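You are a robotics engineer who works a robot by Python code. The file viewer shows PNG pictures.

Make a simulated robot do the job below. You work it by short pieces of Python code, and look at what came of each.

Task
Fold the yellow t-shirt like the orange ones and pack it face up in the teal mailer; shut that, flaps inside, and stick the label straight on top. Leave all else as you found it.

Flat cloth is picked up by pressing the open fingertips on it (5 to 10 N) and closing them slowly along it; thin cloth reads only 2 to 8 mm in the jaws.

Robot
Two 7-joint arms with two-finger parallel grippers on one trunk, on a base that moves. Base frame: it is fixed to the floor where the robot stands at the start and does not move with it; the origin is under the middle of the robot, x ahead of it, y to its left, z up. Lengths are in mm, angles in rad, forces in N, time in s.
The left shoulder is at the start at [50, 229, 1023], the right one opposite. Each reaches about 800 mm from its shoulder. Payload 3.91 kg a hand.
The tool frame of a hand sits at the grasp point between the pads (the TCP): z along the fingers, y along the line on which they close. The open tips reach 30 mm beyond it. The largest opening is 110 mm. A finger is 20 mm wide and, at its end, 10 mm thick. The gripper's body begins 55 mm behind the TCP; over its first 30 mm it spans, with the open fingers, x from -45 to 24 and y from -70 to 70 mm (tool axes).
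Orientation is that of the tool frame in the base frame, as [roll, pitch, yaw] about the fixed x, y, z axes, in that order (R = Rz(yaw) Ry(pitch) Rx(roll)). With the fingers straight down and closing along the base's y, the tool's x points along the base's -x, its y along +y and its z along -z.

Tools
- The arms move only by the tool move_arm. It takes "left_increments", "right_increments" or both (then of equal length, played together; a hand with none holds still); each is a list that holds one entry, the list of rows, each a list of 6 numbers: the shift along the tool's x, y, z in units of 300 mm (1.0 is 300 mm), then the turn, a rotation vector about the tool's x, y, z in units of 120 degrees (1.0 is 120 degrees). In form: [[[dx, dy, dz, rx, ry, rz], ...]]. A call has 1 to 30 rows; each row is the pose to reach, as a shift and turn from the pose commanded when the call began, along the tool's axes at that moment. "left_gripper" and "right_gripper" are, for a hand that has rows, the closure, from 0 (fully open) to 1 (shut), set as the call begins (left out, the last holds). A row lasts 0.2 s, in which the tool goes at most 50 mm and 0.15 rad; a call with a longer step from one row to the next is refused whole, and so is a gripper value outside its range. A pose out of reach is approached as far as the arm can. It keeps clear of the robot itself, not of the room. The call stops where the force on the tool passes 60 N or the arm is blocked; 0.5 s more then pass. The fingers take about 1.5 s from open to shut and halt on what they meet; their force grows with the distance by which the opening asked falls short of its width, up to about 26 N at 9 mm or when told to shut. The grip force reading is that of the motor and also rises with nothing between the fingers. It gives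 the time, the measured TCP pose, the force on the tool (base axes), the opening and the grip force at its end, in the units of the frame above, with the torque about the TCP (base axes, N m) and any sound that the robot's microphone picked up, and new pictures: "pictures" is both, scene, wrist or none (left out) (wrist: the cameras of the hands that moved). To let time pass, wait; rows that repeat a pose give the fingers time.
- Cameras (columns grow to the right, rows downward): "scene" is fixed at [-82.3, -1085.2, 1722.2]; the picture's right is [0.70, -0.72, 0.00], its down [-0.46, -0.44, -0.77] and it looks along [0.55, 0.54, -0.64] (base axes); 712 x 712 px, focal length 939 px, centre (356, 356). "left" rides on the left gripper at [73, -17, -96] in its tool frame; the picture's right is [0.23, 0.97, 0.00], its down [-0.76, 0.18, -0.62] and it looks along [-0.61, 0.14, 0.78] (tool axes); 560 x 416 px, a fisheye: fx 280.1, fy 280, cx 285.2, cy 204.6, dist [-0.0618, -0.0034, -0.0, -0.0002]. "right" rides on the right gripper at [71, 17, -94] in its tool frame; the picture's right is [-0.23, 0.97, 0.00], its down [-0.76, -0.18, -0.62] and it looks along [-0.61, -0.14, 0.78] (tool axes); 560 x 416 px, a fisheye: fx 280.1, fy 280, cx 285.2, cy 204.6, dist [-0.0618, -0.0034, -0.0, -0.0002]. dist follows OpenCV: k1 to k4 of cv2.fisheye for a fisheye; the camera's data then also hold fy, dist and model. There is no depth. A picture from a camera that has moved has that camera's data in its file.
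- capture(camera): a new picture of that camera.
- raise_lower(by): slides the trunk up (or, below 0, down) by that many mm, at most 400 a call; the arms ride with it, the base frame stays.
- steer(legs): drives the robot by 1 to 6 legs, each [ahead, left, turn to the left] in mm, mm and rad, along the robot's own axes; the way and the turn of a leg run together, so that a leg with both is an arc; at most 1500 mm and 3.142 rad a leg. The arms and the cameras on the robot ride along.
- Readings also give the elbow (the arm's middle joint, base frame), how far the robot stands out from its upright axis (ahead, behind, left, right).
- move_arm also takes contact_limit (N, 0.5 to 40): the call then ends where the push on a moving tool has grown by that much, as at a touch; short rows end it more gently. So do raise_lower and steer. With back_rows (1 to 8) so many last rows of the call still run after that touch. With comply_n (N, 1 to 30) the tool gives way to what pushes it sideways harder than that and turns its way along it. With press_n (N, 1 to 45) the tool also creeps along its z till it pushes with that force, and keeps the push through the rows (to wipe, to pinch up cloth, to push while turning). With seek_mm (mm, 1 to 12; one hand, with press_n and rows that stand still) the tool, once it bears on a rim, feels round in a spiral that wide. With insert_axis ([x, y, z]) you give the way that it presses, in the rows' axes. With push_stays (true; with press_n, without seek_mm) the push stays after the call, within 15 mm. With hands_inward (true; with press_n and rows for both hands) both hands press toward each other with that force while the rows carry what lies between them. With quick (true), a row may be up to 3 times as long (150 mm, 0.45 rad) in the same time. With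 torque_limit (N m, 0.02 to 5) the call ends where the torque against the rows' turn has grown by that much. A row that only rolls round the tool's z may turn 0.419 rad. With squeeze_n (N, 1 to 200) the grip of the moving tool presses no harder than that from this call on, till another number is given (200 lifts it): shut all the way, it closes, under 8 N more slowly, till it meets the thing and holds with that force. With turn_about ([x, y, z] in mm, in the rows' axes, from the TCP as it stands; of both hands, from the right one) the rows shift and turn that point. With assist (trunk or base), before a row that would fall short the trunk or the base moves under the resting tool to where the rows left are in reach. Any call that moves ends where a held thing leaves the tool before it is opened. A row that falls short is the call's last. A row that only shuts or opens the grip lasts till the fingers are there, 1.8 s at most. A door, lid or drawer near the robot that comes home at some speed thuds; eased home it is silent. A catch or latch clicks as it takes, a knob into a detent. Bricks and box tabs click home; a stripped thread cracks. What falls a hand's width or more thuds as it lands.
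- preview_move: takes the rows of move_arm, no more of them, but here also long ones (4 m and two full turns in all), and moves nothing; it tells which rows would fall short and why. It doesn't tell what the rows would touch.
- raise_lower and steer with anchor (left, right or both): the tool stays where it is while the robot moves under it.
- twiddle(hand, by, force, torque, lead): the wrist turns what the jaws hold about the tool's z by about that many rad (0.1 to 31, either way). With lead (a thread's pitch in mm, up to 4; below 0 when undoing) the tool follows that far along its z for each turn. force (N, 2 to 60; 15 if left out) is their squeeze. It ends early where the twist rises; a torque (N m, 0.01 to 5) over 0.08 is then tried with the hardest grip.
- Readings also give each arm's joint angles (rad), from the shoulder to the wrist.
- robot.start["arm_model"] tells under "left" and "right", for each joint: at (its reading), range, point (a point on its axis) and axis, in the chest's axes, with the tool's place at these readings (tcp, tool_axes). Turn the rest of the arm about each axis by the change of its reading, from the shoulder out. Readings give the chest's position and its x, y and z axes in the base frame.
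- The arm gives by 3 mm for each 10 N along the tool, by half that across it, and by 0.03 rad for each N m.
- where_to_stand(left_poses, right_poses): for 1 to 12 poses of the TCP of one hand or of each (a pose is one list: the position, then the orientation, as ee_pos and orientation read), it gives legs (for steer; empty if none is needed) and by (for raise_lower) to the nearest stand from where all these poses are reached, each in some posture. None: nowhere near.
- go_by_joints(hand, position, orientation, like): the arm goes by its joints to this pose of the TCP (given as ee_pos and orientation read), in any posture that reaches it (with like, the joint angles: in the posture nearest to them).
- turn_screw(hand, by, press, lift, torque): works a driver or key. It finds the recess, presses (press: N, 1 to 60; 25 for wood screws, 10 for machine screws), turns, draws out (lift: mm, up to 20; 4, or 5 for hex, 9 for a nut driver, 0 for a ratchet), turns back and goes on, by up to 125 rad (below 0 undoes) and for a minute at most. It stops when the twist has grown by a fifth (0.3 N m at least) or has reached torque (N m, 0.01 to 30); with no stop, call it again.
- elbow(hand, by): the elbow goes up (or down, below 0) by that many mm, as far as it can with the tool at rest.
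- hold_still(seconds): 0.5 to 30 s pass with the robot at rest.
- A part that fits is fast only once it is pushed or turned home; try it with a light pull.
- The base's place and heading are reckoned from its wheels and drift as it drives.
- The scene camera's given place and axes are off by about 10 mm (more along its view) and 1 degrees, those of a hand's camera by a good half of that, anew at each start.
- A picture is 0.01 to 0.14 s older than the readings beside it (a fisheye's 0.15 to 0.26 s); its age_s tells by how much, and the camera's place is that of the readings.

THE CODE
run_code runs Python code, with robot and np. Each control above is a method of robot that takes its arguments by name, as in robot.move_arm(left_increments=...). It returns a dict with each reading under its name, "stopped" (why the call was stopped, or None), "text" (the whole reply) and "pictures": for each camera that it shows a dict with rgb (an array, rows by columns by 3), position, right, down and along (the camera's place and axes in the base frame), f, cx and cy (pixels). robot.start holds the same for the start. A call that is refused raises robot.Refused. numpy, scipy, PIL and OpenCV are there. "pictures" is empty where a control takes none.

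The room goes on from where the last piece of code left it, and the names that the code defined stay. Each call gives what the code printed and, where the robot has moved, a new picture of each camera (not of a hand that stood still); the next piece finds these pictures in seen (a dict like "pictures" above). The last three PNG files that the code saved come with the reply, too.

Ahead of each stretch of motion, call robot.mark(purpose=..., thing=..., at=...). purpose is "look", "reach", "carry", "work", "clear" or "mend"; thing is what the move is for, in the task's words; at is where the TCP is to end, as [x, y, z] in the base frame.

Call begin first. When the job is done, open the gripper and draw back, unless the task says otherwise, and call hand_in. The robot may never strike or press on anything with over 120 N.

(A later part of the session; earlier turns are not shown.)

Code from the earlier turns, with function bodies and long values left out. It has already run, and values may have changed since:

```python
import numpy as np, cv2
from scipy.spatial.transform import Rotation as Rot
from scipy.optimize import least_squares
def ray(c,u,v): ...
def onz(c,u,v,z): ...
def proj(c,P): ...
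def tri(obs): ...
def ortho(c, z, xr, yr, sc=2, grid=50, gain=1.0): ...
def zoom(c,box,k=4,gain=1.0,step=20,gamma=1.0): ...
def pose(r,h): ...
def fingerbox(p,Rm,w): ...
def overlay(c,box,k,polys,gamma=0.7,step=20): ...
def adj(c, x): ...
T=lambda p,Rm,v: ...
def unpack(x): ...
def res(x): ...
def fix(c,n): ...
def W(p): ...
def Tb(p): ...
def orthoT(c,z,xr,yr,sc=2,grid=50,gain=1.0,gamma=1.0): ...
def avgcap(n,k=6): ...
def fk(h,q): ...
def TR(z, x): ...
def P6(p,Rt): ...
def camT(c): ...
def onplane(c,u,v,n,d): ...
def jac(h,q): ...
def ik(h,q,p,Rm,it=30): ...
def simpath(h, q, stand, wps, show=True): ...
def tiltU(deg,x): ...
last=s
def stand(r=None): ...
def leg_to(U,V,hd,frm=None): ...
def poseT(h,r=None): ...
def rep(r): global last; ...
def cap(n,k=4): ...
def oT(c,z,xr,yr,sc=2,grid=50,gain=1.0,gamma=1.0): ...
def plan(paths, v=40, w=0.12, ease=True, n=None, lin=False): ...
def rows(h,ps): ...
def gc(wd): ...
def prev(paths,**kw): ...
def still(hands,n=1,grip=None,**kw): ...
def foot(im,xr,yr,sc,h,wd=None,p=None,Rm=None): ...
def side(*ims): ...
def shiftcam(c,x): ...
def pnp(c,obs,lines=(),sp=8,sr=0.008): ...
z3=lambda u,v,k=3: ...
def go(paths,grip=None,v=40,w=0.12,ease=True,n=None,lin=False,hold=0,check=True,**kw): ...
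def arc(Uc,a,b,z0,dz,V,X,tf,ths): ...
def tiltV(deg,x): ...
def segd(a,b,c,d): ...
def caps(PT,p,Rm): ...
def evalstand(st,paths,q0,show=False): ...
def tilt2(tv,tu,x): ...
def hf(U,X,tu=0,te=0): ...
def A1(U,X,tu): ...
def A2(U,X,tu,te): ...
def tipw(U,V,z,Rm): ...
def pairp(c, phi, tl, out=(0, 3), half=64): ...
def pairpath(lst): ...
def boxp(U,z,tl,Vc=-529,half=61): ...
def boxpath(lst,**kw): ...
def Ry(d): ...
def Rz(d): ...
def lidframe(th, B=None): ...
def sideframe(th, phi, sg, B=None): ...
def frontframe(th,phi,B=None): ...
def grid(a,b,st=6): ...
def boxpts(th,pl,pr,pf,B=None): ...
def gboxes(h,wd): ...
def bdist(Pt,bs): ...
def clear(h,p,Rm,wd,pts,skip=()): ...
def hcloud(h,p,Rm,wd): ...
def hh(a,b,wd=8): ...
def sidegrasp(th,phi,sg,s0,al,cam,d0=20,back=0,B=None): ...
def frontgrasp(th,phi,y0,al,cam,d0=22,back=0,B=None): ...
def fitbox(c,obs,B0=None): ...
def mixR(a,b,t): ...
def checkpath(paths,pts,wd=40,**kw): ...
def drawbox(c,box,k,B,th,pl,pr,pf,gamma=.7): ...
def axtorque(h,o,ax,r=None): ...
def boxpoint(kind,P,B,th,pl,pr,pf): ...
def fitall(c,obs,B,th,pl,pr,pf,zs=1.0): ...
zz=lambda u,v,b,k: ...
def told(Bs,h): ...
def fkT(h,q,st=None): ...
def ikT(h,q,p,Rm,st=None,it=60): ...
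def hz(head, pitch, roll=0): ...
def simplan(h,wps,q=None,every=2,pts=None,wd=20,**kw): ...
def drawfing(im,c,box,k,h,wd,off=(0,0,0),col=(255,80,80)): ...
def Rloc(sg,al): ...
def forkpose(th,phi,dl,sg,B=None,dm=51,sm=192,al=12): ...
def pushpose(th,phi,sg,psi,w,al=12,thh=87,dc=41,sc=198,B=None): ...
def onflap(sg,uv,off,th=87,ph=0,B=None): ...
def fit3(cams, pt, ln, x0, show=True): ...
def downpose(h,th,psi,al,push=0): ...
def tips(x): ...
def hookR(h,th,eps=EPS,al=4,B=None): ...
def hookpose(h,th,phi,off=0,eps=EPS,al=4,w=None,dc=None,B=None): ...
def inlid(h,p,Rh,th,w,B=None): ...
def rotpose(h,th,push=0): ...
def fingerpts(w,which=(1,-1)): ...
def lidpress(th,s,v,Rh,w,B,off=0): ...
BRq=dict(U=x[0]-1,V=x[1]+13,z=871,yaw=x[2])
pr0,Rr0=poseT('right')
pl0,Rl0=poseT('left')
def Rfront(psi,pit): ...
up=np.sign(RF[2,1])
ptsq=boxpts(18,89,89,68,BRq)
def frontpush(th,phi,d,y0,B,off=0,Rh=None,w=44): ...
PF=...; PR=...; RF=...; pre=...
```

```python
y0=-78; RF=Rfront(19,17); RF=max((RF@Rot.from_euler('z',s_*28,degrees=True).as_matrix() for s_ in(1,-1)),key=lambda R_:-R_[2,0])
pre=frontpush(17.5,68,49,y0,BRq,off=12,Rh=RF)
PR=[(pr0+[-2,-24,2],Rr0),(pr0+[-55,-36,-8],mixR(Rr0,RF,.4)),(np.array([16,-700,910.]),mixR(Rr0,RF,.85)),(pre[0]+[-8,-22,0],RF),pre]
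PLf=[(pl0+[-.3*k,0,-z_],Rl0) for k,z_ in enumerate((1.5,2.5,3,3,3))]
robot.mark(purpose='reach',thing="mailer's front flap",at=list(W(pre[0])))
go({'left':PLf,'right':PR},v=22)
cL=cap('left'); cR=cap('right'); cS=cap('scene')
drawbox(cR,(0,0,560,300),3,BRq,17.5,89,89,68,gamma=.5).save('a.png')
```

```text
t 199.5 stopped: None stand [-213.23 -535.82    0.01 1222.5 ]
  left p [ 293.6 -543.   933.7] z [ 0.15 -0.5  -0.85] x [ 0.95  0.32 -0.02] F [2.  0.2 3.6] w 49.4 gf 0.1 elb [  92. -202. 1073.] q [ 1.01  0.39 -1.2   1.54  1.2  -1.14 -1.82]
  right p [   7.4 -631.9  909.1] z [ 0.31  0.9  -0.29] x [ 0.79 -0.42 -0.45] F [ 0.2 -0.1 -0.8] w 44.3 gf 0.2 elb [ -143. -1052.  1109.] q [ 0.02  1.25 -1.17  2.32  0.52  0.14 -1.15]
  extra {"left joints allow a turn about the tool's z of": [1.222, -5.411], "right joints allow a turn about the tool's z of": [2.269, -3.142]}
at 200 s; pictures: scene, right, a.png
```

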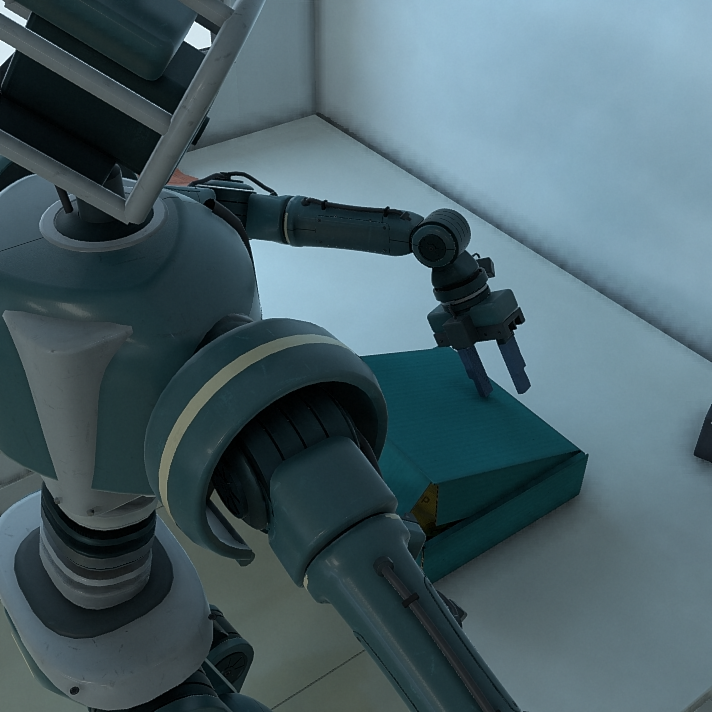

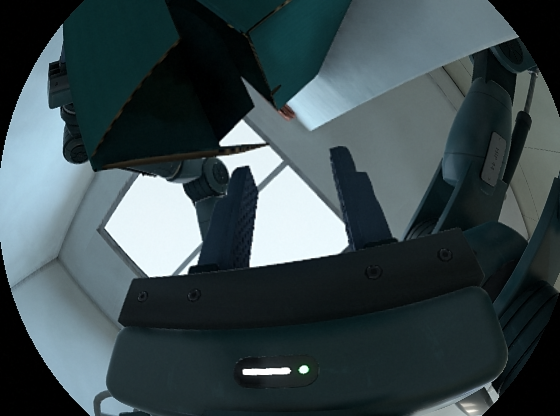

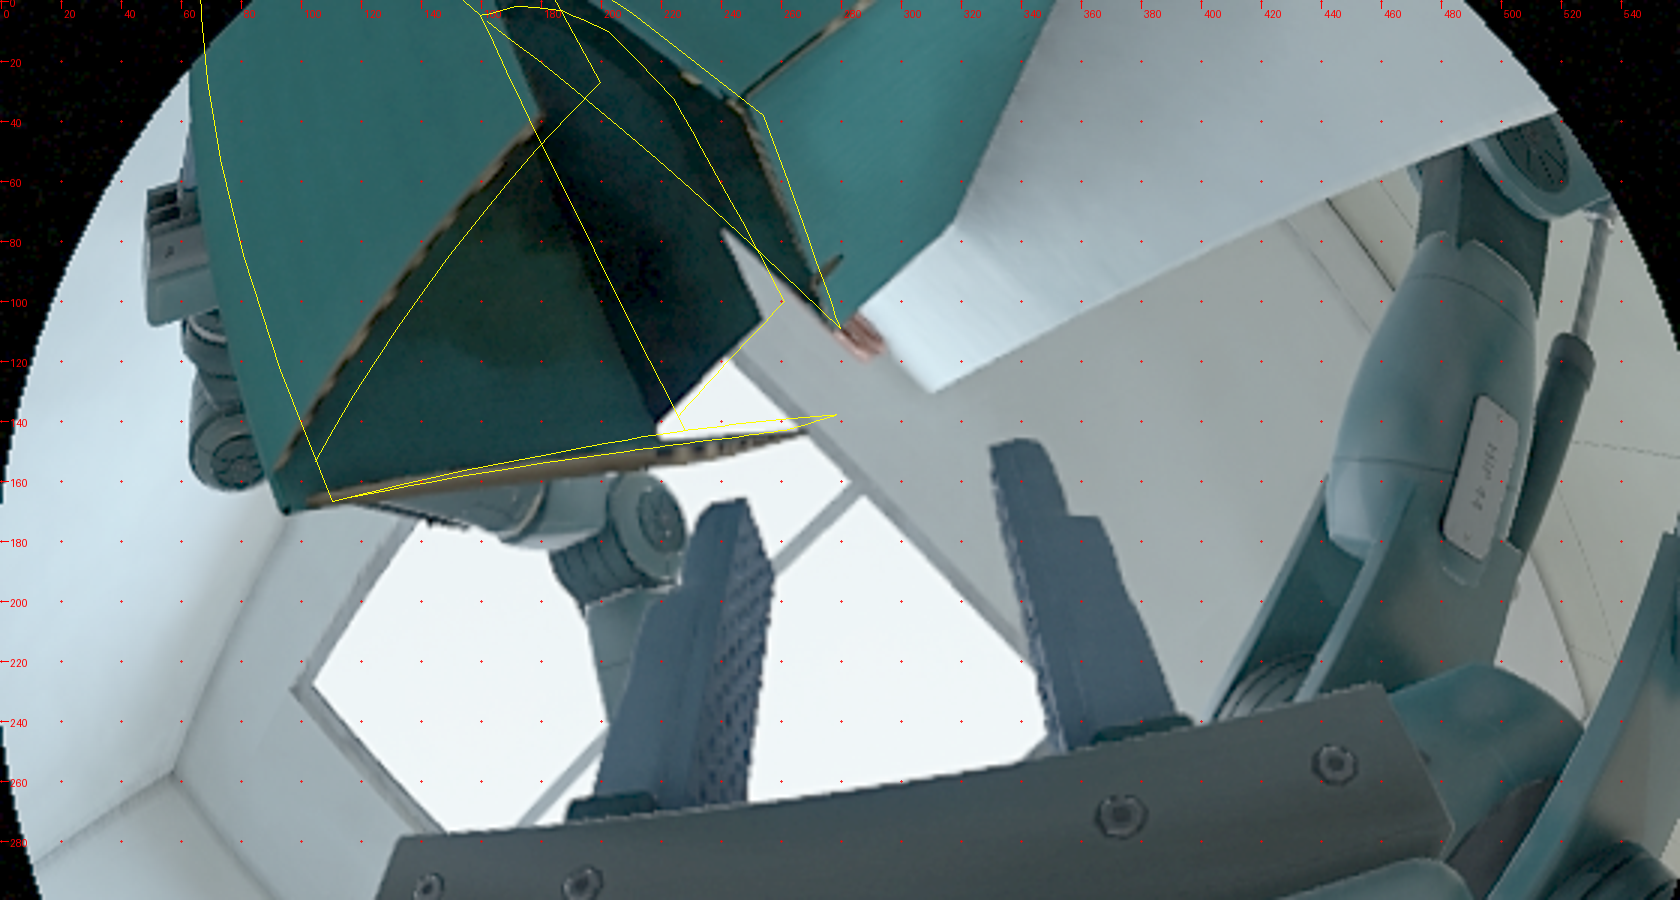

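```python
def fitR(c,pt,ln,x0):
    x0=np.array(x0,float); sig=np.array([10,10,3,2,5,3,3,30])
    def P(x,kind,nm):
        return boxpoint(kind,nm,dict(U=x[0],V=x[1],z=x[2],yaw=x[3]),*x[4:8])
    def f(x):
        r=[]
        for kind,nm,uv in pt: r+=list(proj(c,P(x,kind,nm))-uv)
        for kind,a,b,uvs in ln:
            n=np.cross(P(x,kind,a)-c['position'],P(x,kind,b)-c['position']); n/=np.linalg.norm(n); r+=[c['f']*(ray(c,*uv)@n) for uv in uvs]
        return r+list((x-x0)/sig)
    so=least_squares(f,x0); print(np.round(so.x,1),np.round(so.fun[:-8],1)); return so.x
pt=[('lid',[0,-129,263],(95,171)),('lid',[-1.5,127,261],(219,146)),('R',[0,-63,230],(181,39)),('L',[0,63,230],(254,106)),
    ('box',[-266,-139,1],(246,32)),('box',[-266,139,1],(279,110)),('box',[-266,139,-71],(318,73))]
ln=[('F',[0,-123,0],[0,-123,50],[(140,161.5),(200,154)]),('lid',[1.5,-129,0],[1.5,-129,262],[(62.5,25),(69,90),(85,148)])]
xr=fitR(cR,pt,ln,[332.3,-532.2,871,-0.5,19,88,88,68])
BRf=dict(U=xr[0],V=xr[1],z=xr[2],yaw=xr[3])
p,Rh=poseT('right'); o,Rm=frontframe(xr[4],xr[7],BRf); print('contact corner in flap frame',np.round((p+Rh@[8,up*30,28]-o)@Rm,1))
im=drawbox(cR,(0,0,400,240),4,BRf,*xr[4:],gamma=.5); drawfing(im,cR,(0,0,400,240),4,'right',44).save('a.png')
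```

```text
[ 335.3 -525.7  870.     0.5   19.9   85.6   94.5   68.3] [-0.2 -0.6  2.8 -1.5 -1.7  0.7  0.6 -2.4  0.6  1.1  0.7 -0.8  0.3  1.1  0.4 -0.2 -0.9  0.3 -0.3]
contact corner in flap frame [ 14.2 -79.2  61.2]
at 200 s; pictures: a.png
```

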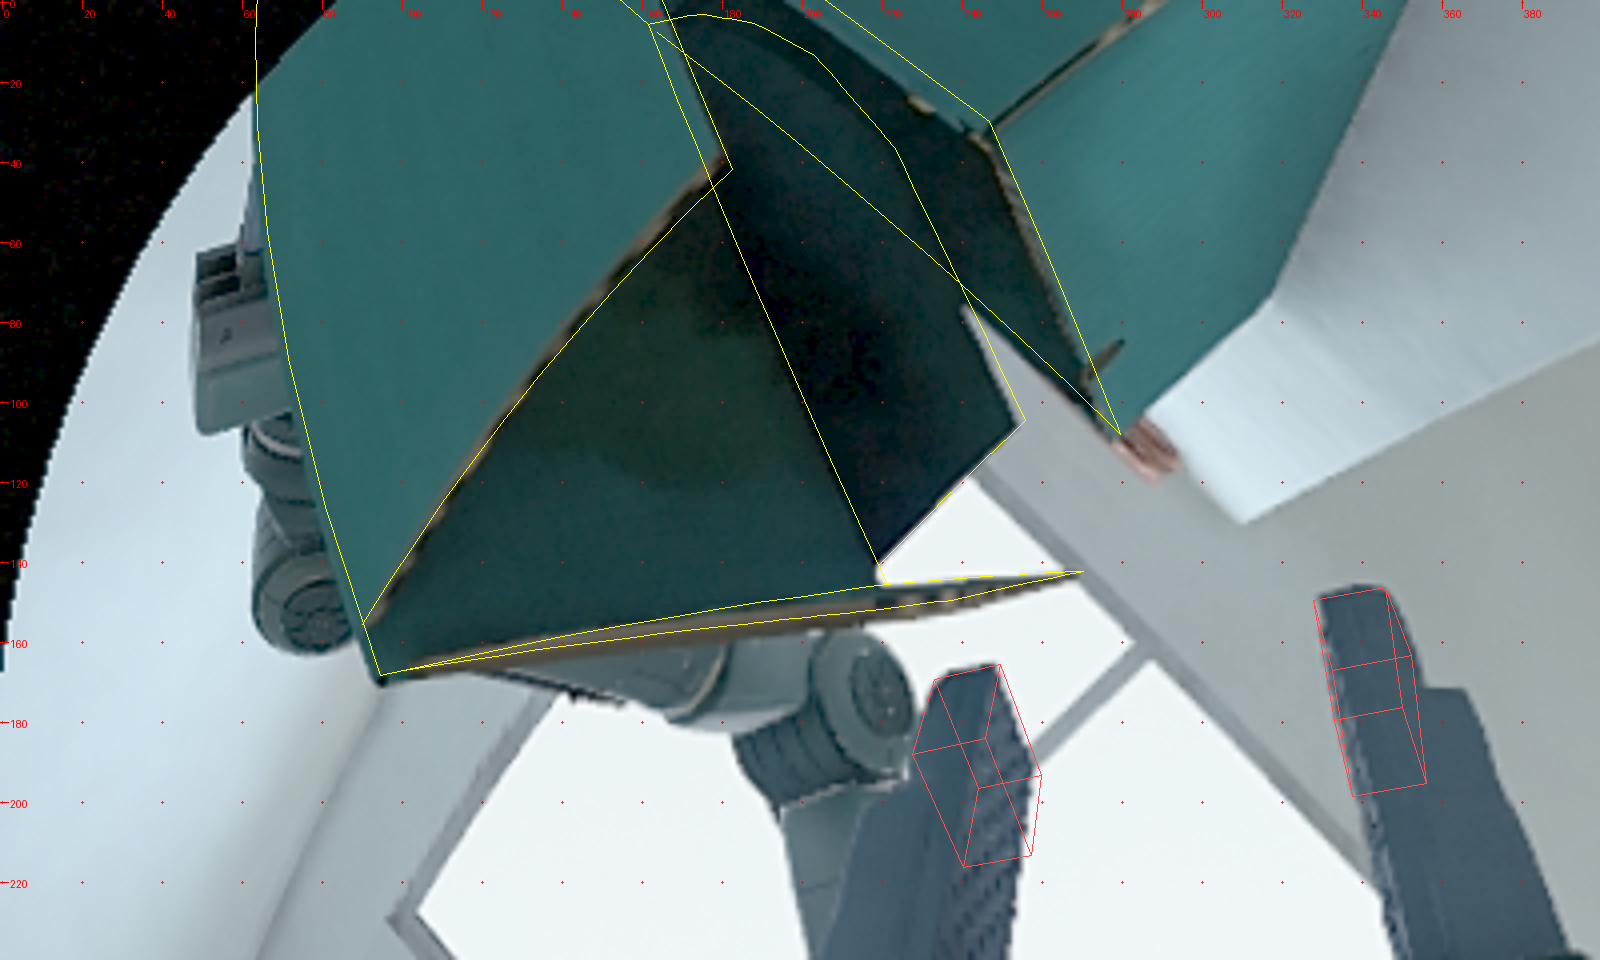

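```python
y0=-80; pl0,Rl0=poseT('left')
PF=[frontpush(19.7,68,50,y0,BRf,Rh=RF,off=3)]+[frontpush(th,ph,51,y0,BRf,Rh=RF) for th,ph in((19.5,76),(19.3,90),(19,105))]
PLf=[(pl0+[0,0,-z_],Rl0) for z_ in(.6,1.0,1.3,1.5)]
robot.mark(purpose='work',thing="mailer's front flap",at=list(W(PF[-1][0])))
go({'left':PLf,'right':PF},v=8)
cL=cap('left'); cR=cap('right'); cS=cap('scene')
drawbox(cR,(0,0,400,260),4,BRf,19,86,94,105,gamma=.5).save('a.png')
```

```text
t 201.6 stopped: None stand [-213.23 -535.82    0.01 1222.5 ]
  left p [ 294.4 -542.5  931. ] z [ 0.15 -0.5  -0.85] x [ 0.95  0.32 -0.02] F [ 2.8 -0.1  1.8] w 49.4 gf 0.0 elb [  91. -203. 1072.] q [ 1.01  0.39 -1.2   1.53  1.2  -1.14 -1.83]
  right p [  49.2 -633.8  890.8] z [ 0.31  0.91 -0.29] x [ 0.79 -0.41 -0.45] F [-3.4 -0.7 -0.1] w 44.1 gf 0.0 elb [ -109. -1044.  1100.] q [ 0.32  1.2  -1.38  2.19  0.42  0.19 -0.94]
  extra {"left joints allow a turn about the tool's z of": [1.222, -5.411], "right joints allow a turn about the tool's z of": [4.712, -3.665]}
at 202 s; pictures: scene, right, a.png
```

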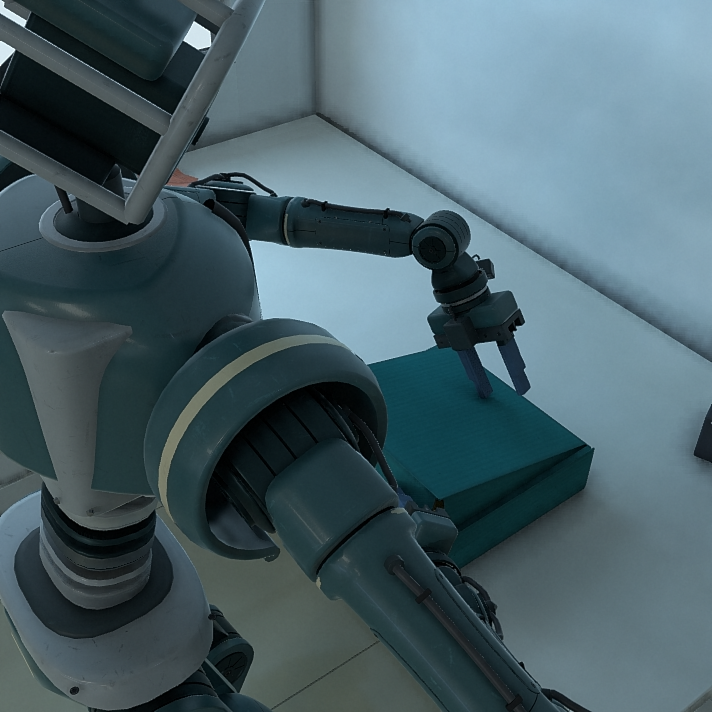

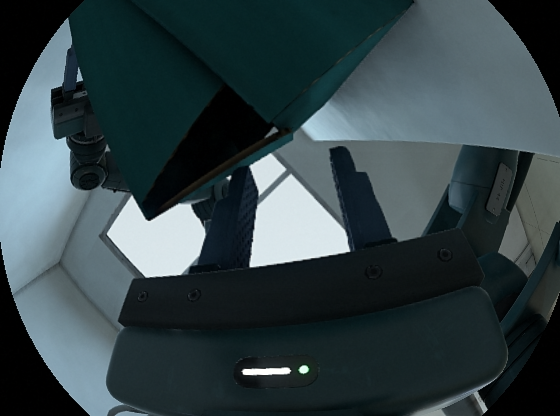

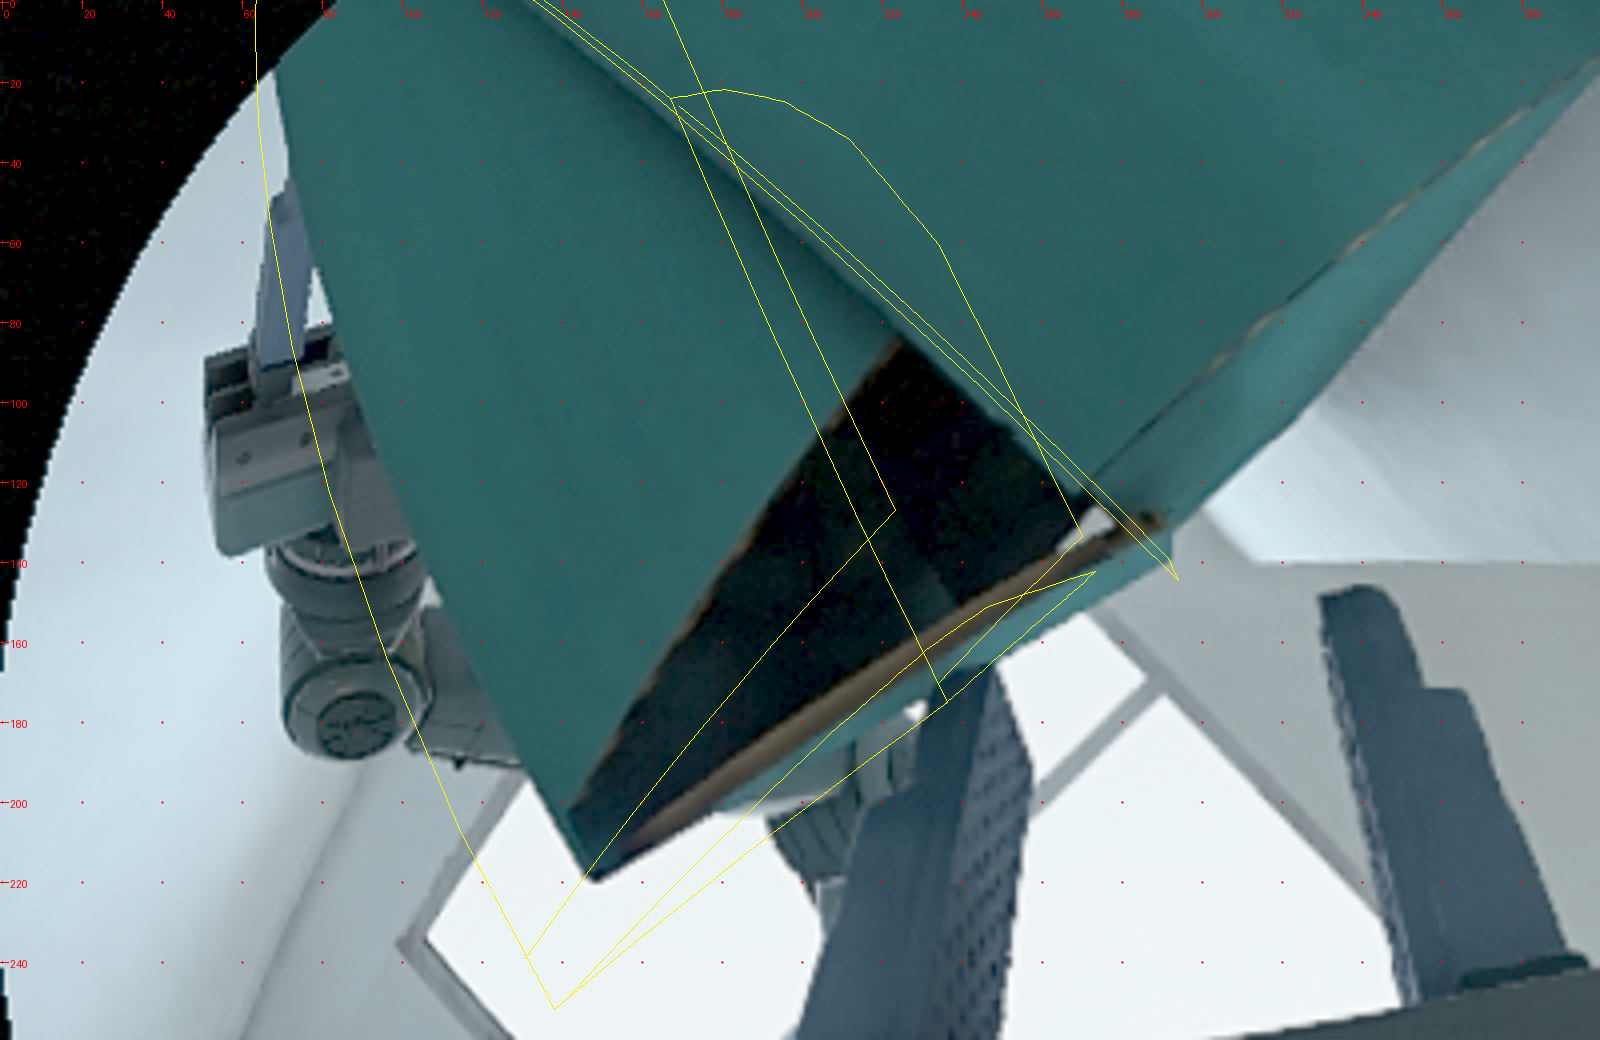

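```python
cR=cap('right',10); cS=cap('scene',8); cL=cap('left',6)
zoom(cR,(200,70,340,190),10,gamma=.4,step=10).save('a.png')
zoom(cS,(350,330,620,590),4,gamma=.55,step=10).save('b.png')
zoom(cL,(0,0,560,300),2,gamma=.6,step=20).save('c.png')
```

```text
at 202 s; pictures: a.png, b.png, c.png
```

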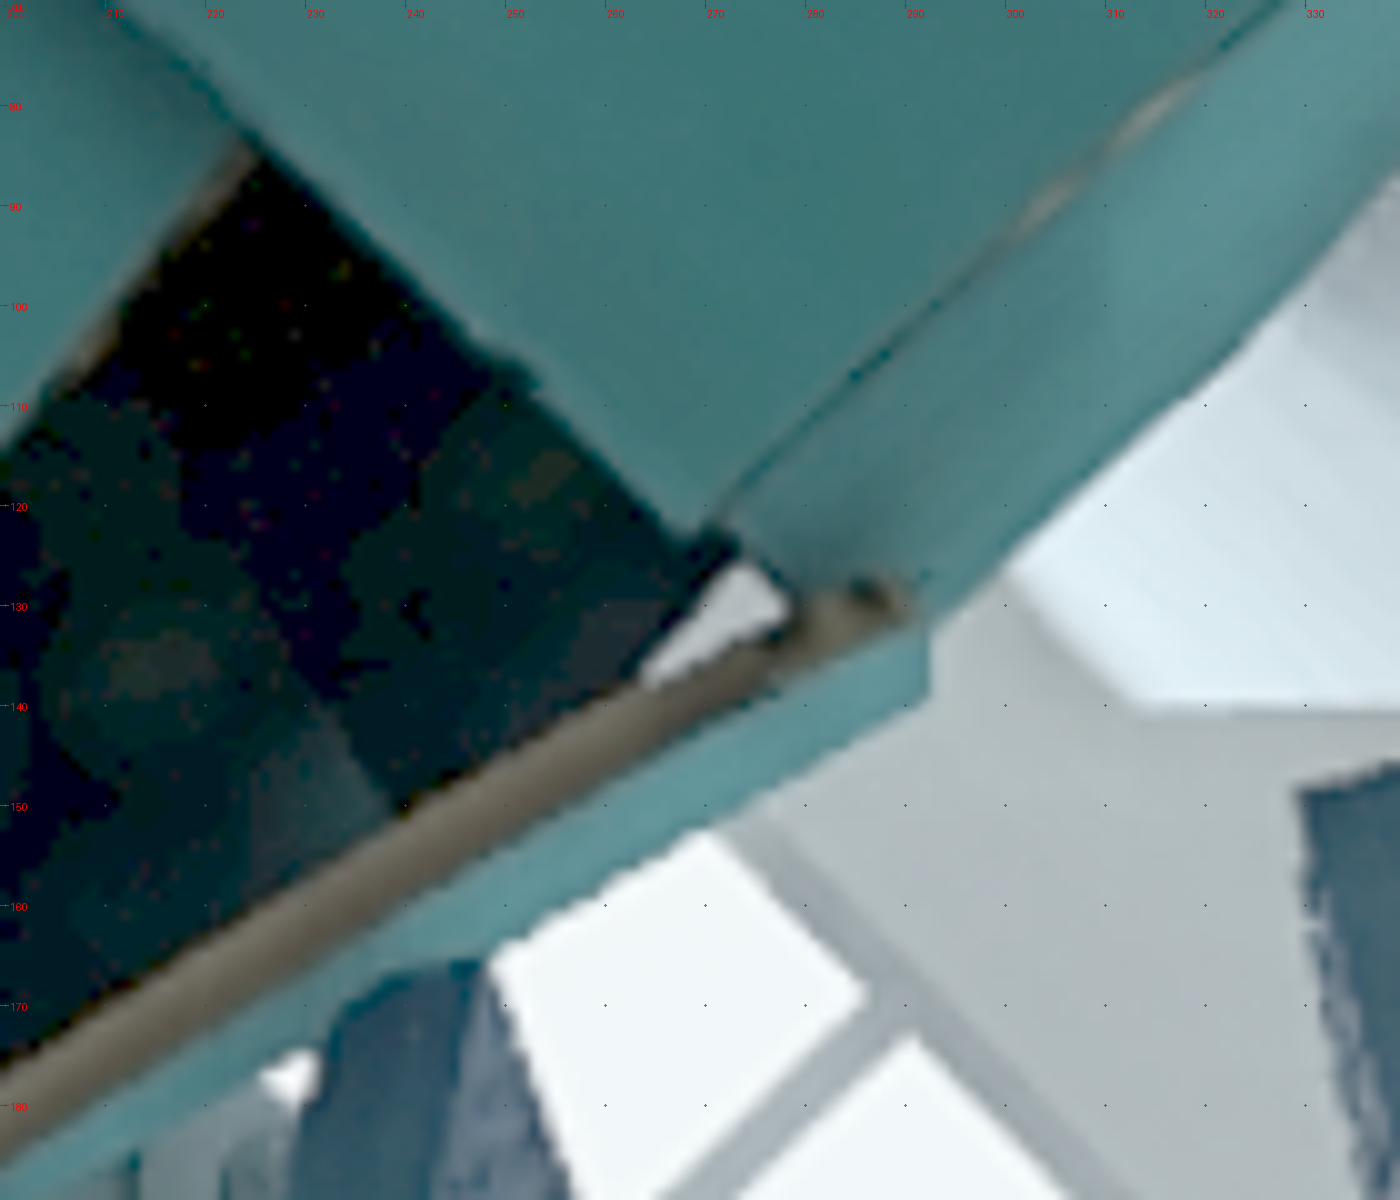

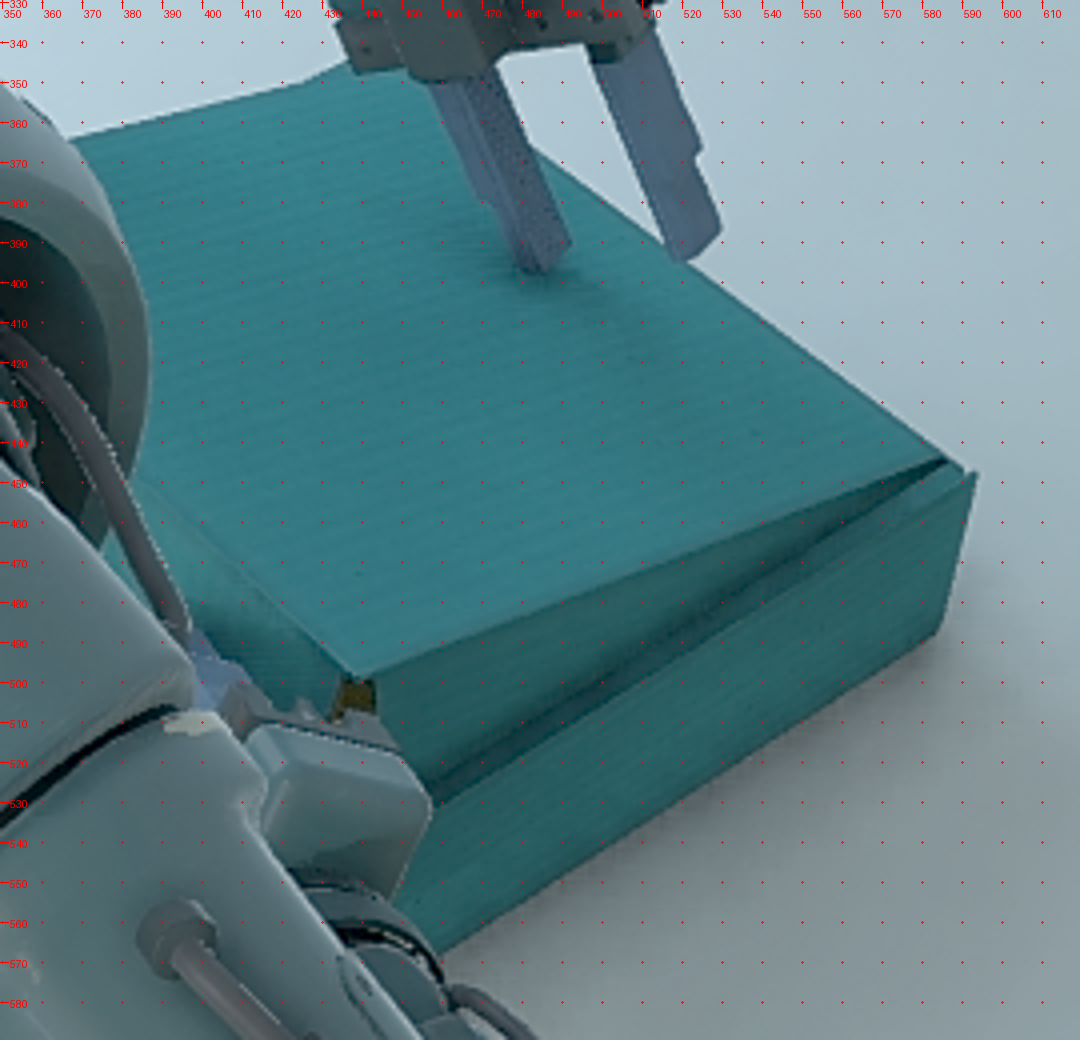

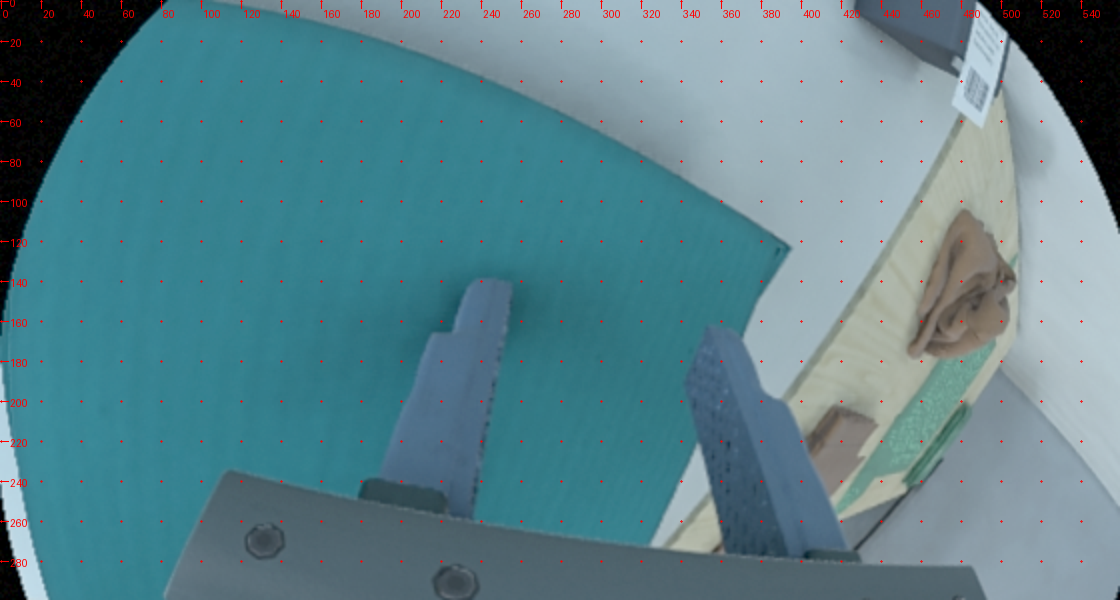

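```python
pt=[('lid',[0,-129,263],(148,219)),('box',[-265,-139,1],(270,122)),('box',[-266,139,-71],(323,105)),('F',[1.5,105,66],(292.5,138)),('F',[0,-105,66],(290,130))]
ln=[('F',[0,-123,0],[0,-123,50],[(180,195),(220,169),(260,143)]),('lid',[1.5,-129,0],[1.5,-129,262],[(68,20),(85,85),(120,172)]),
    ('box',[0,-139,1],[-265,-139,1],[(133,0),(190,49),(240,97.5)]),('box',[-263.5,-139,0],[-263.5,-139,-70],[(300,93),(340,58),(395,16)]),
    ('lid',[1.5,-129,263],[1.5,129,263],[(178,202)]),('F',[1.5,123,0],[1.5,123,50],[(250,164.5),(280,147)])]
xr=fitR(cR,pt,ln,[340,-527,870,3,14,87,90,88])
BRf2=dict(U=xr[0],V=xr[1],z=xr[2],yaw=xr[3])
p,Rh=poseT('right'); o,Rm=frontframe(xr[4],xr[7],BRf2); print('contact corner in flap frame',np.round((p+Rh@[8,up*30,28]-o)@Rm,1))
tipb=(o+Rm@[0,0,66]-[xr[0],xr[1],xr[2]])@Rz(xr[3]); print('tip in box frame',np.round(tipb,1))
drawbox(cR,(0,0,400,260),4,BRf2,*xr[4:],gamma=.5).save('a.png')
pt=[('s','box',[1,-139,0],(593.7,447.5)),('s','box',[1,-139,-72],(584.5,487.5)),('s','lid',[1.5,-129,263],(439.5,499))]
ln=[('s','lid',[1.5,129,0],[1.5,129,250],[(367,363.7),(424,350)]),('s','lid',[1.5,-129,0],[1.5,-129,250],[(480,484),(570,450)]),('s','lid',[1.5,129,0],[1.5,-129,0],[(484,366),(585,442.5)]),
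    ('s','box',[0,-139,-72],[-260,-139,-72],[(461,567.5),(530,524)]),('s','lid',[1.5,129,263],[1.5,-129,263],[(385,452),(420,482)])]
x=fit3(dict(s=cS),pt,ln,[338,-545,3,14,90,90,90])
```

```text
[ 343.1 -527.3  869.6    1.5   13.8   87.    90.    91.2] [ 3.8  2.1 -0.1  1.7  5.2 -4.4 -0.  -0.3 -2.5 -0.4 -2.5 -0.9 -0.9 -0.3 -0.7  1.  -1.1  0.1  2.   2.8  2.5  2.7 -2.7  0.3  1.3]
contact corner in flap frame [  4.5 -74.7  29.4]
tip in box frame [-268.8    0.    -2. ]
U,V,yaw,th,pl,pr,pf [ 342.2 -543.9    0.8   13.5   90.    90.    90. ] offL [3.5 8.  1. ] offR [ 0.  10.   2.5] [ 63. 228. 112.]
[-0.4  1.1 -0.3 -0.1  0.1  0.8  0.6  0.5  0.4  0.1 -0.3  0.4 -0.6 -1.3  1.5  0.1]
at 202 s; pictures: a.png
```

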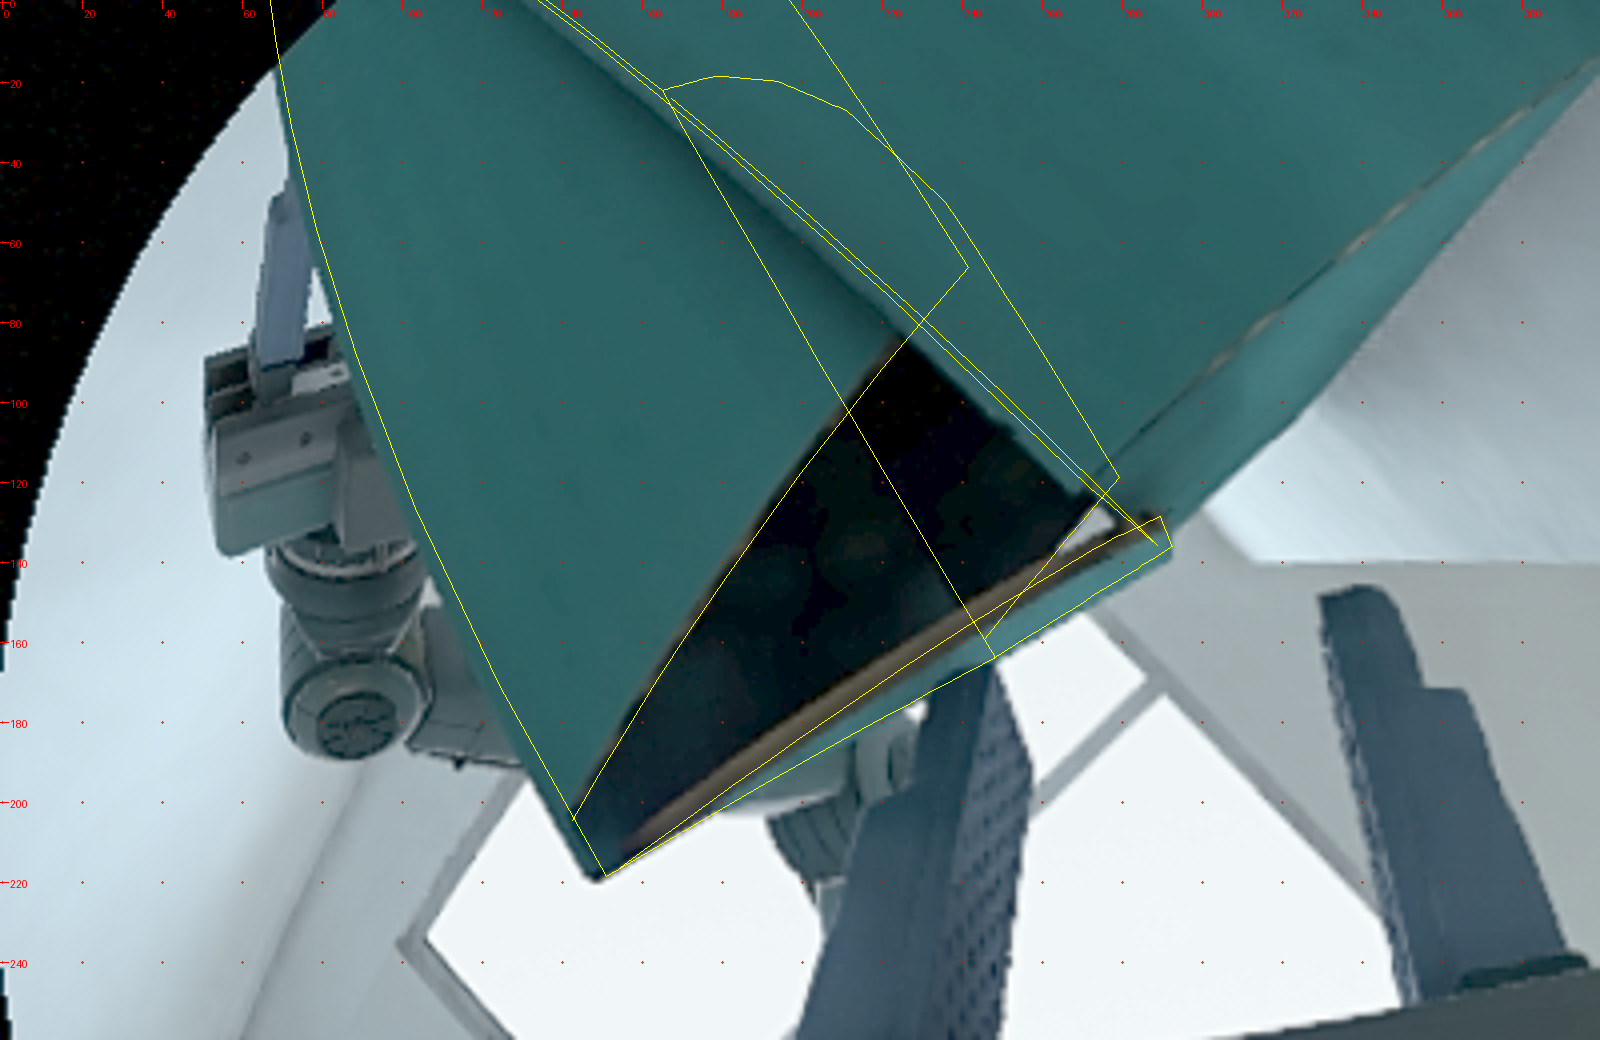

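```python
for uv in[(394.5,123),(300,66),(200,22),(120,4)]: print(uv,np.round(onz(cL,*uv,869.5),1))
BLf=dict(U=345.2,V=-537,z=868,yaw=1.0)
a_,b_=np.radians([6,15]); RS=Rz(1)@TR([np.sin(a_)*np.cos(b_),-np.sin(b_),-np.cos(a_)*np.cos(b_)],[np.cos(a_),0,np.sin(a_)])
def stoppose(gap,V=-598,z=872):
    # TCP such that the fingers' -x faces are gap behind the rear wall's top edge
    e=np.array([BLf['U']+1.5-(V-BLf['V'])*np.sin(np.radians(BLf['yaw'])),V,869.5])
    p=np.array([0,V,z],float); xx=RS[:,0]; p[0]=((e@xx+10+gap)-p[1]*xx[1]-p[2]*xx[2])/xx[0]; return p,RS
sp=stoppose(7); print(np.round(sp[0],1),[np.round(sp[0]+RS@[0,y,30]) for y in(-40,40)])
pl0,Rl0=poseT('left')
PS_=[(pl0+[3,-3,12],Rl0),(np.array([350,-580,932.]),mixR(Rl0,RS,.7)),(sp[0]+[2,0,30],RS),sp]
simpath('left',last['left_joint angles'],stand(),PS_)
print([min(clear('left',*a,66,boxpts(15,89,89,90,BLf)).values()) for a in plan({'left':PS_},v=10)['left']])
print(clear('left',*stoppose(0),66,boxpts(19,89,89,90,BLf),skip=('lid','rim','L','R')))
prev({'left':PS_})
```

```text
(394.5, 123) [ 349.  -673.3  869.5]
(300, 66) [ 344.8 -552.7  869.5]
(200, 22) [ 343.5 -489.3  869.5]
(120, 4) [ 341.2 -449.3  869.5]
[ 364.6 -598.   872. ] [array([ 368., -567.,  833.]), array([ 367., -644.,  853.])]
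l [ 297. -546.  943.] err 0.0 q [ 1.04  0.37 -1.19  1.51  1.22 -1.16 -1.84] elb [  92. -208. 1078.] wr [ 268. -450. 1105.]
l [ 350. -580.  932.] err 0.2 q [ 1.19  0.09 -1.27  1.04  1.24 -1.26 -2.18] elb [ 125. -295. 1112.] wr [ 329. -516. 1110.]
l [ 367. -598.  902.] err 0.1 q [ 1.21 -0.09 -1.32  0.74  1.23 -1.23 -2.37] elb [ 124. -350. 1118.] wr [ 347. -549. 1085.]
l [ 365. -598.  872.] err 0.0 q [ 1.17 -0.12 -1.33  0.67  1.22 -1.17 -2.41] elb [ 118. -359. 1107.] wr [ 345. -549. 1055.]
[1, 7, 11, 13, 15, 16, 18, 18, 18, 15, 12, 12, 14, 13, 11, 10, 9]
{'lid': 20, 'L': 99, 'R': 55, 'F': 204, 'rim': 72}
rows 7
every row is in reach
at 202 s; pictures: scene
```

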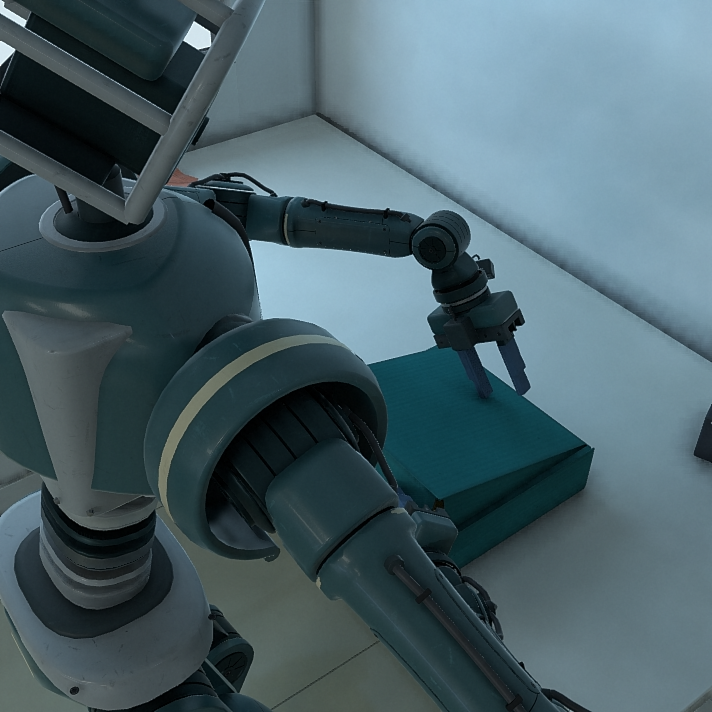

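```python
BLf=dict(U=344.5,V=-537,z=868,yaw=1.6)
RS=Rz(1.6)@TR([np.sin(a_)*np.cos(b_),-np.sin(b_),-np.cos(a_)*np.cos(b_)],[np.cos(a_),0,np.sin(a_)])
sp=stoppose(6,z=874)
PS_=[(pl0+[3,-3,12],Rl0),(np.array([350,-580,932.]),mixR(Rl0,RS,.7)),(sp[0]+[3,0,30],RS),sp]
pr0,Rr0=poseT('right')
pl=[(pl0,Rl0)]+plan({'left':PS_},v=18)['left']
prr=[(pr0+[-v,0,0],Rr0) for v in [3,5]+[5]*(len(pl)-2)]
robot.mark(purpose='mend',thing="mailer",at=list(W(sp[0])))
a=dict(left_increments=[rows('left',pl)],right_increments=[rows('right',prr)])
tx=robot.preview_move(**a)['text']; print(len(pl),tx)
if tx.startswith('every row'):
    rep(robot.move_arm(**a))
    cL=cap('left'); cR=cap('right'); cS=cap('scene')
    side(zoom(cR,(60,0,400,260),3,gamma=.45,step=20),zoom(cL,(150,60,450,320),3,gamma=.6,step=20)).save('a.png')
```

```text
12 every row is in reach
t 204.4 stopped: None stand [-213.23 -535.82    0.01 1222.5 ]
  left p [ 361.5 -598.4  872.8] z [ 0.1  -0.26 -0.96] x [0.99 0.03 0.1 ] F [ 0.1 -0.1  0.1] w 49.8 gf 0.0 elb [ 122. -350. 1102.] q [ 1.15 -0.09 -1.32  0.74  1.2  -1.19 -2.36]
  right p [  45.2 -632.7  891. ] z [ 0.31  0.91 -0.29] x [ 0.79 -0.41 -0.45] F [-0.9  0.2 -0.6] w 44.3 gf 0.2 elb [ -113. -1045.  1099.] q [ 0.28  1.2  -1.35  2.2   0.43  0.18 -0.97]
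  extra {"left joints allow a turn about the tool's z of": [0.524, -5.585], "right joints allow a turn about the tool's z of": [4.712, -3.491]}
at 204 s; pictures: scene, right, left, a.png
```

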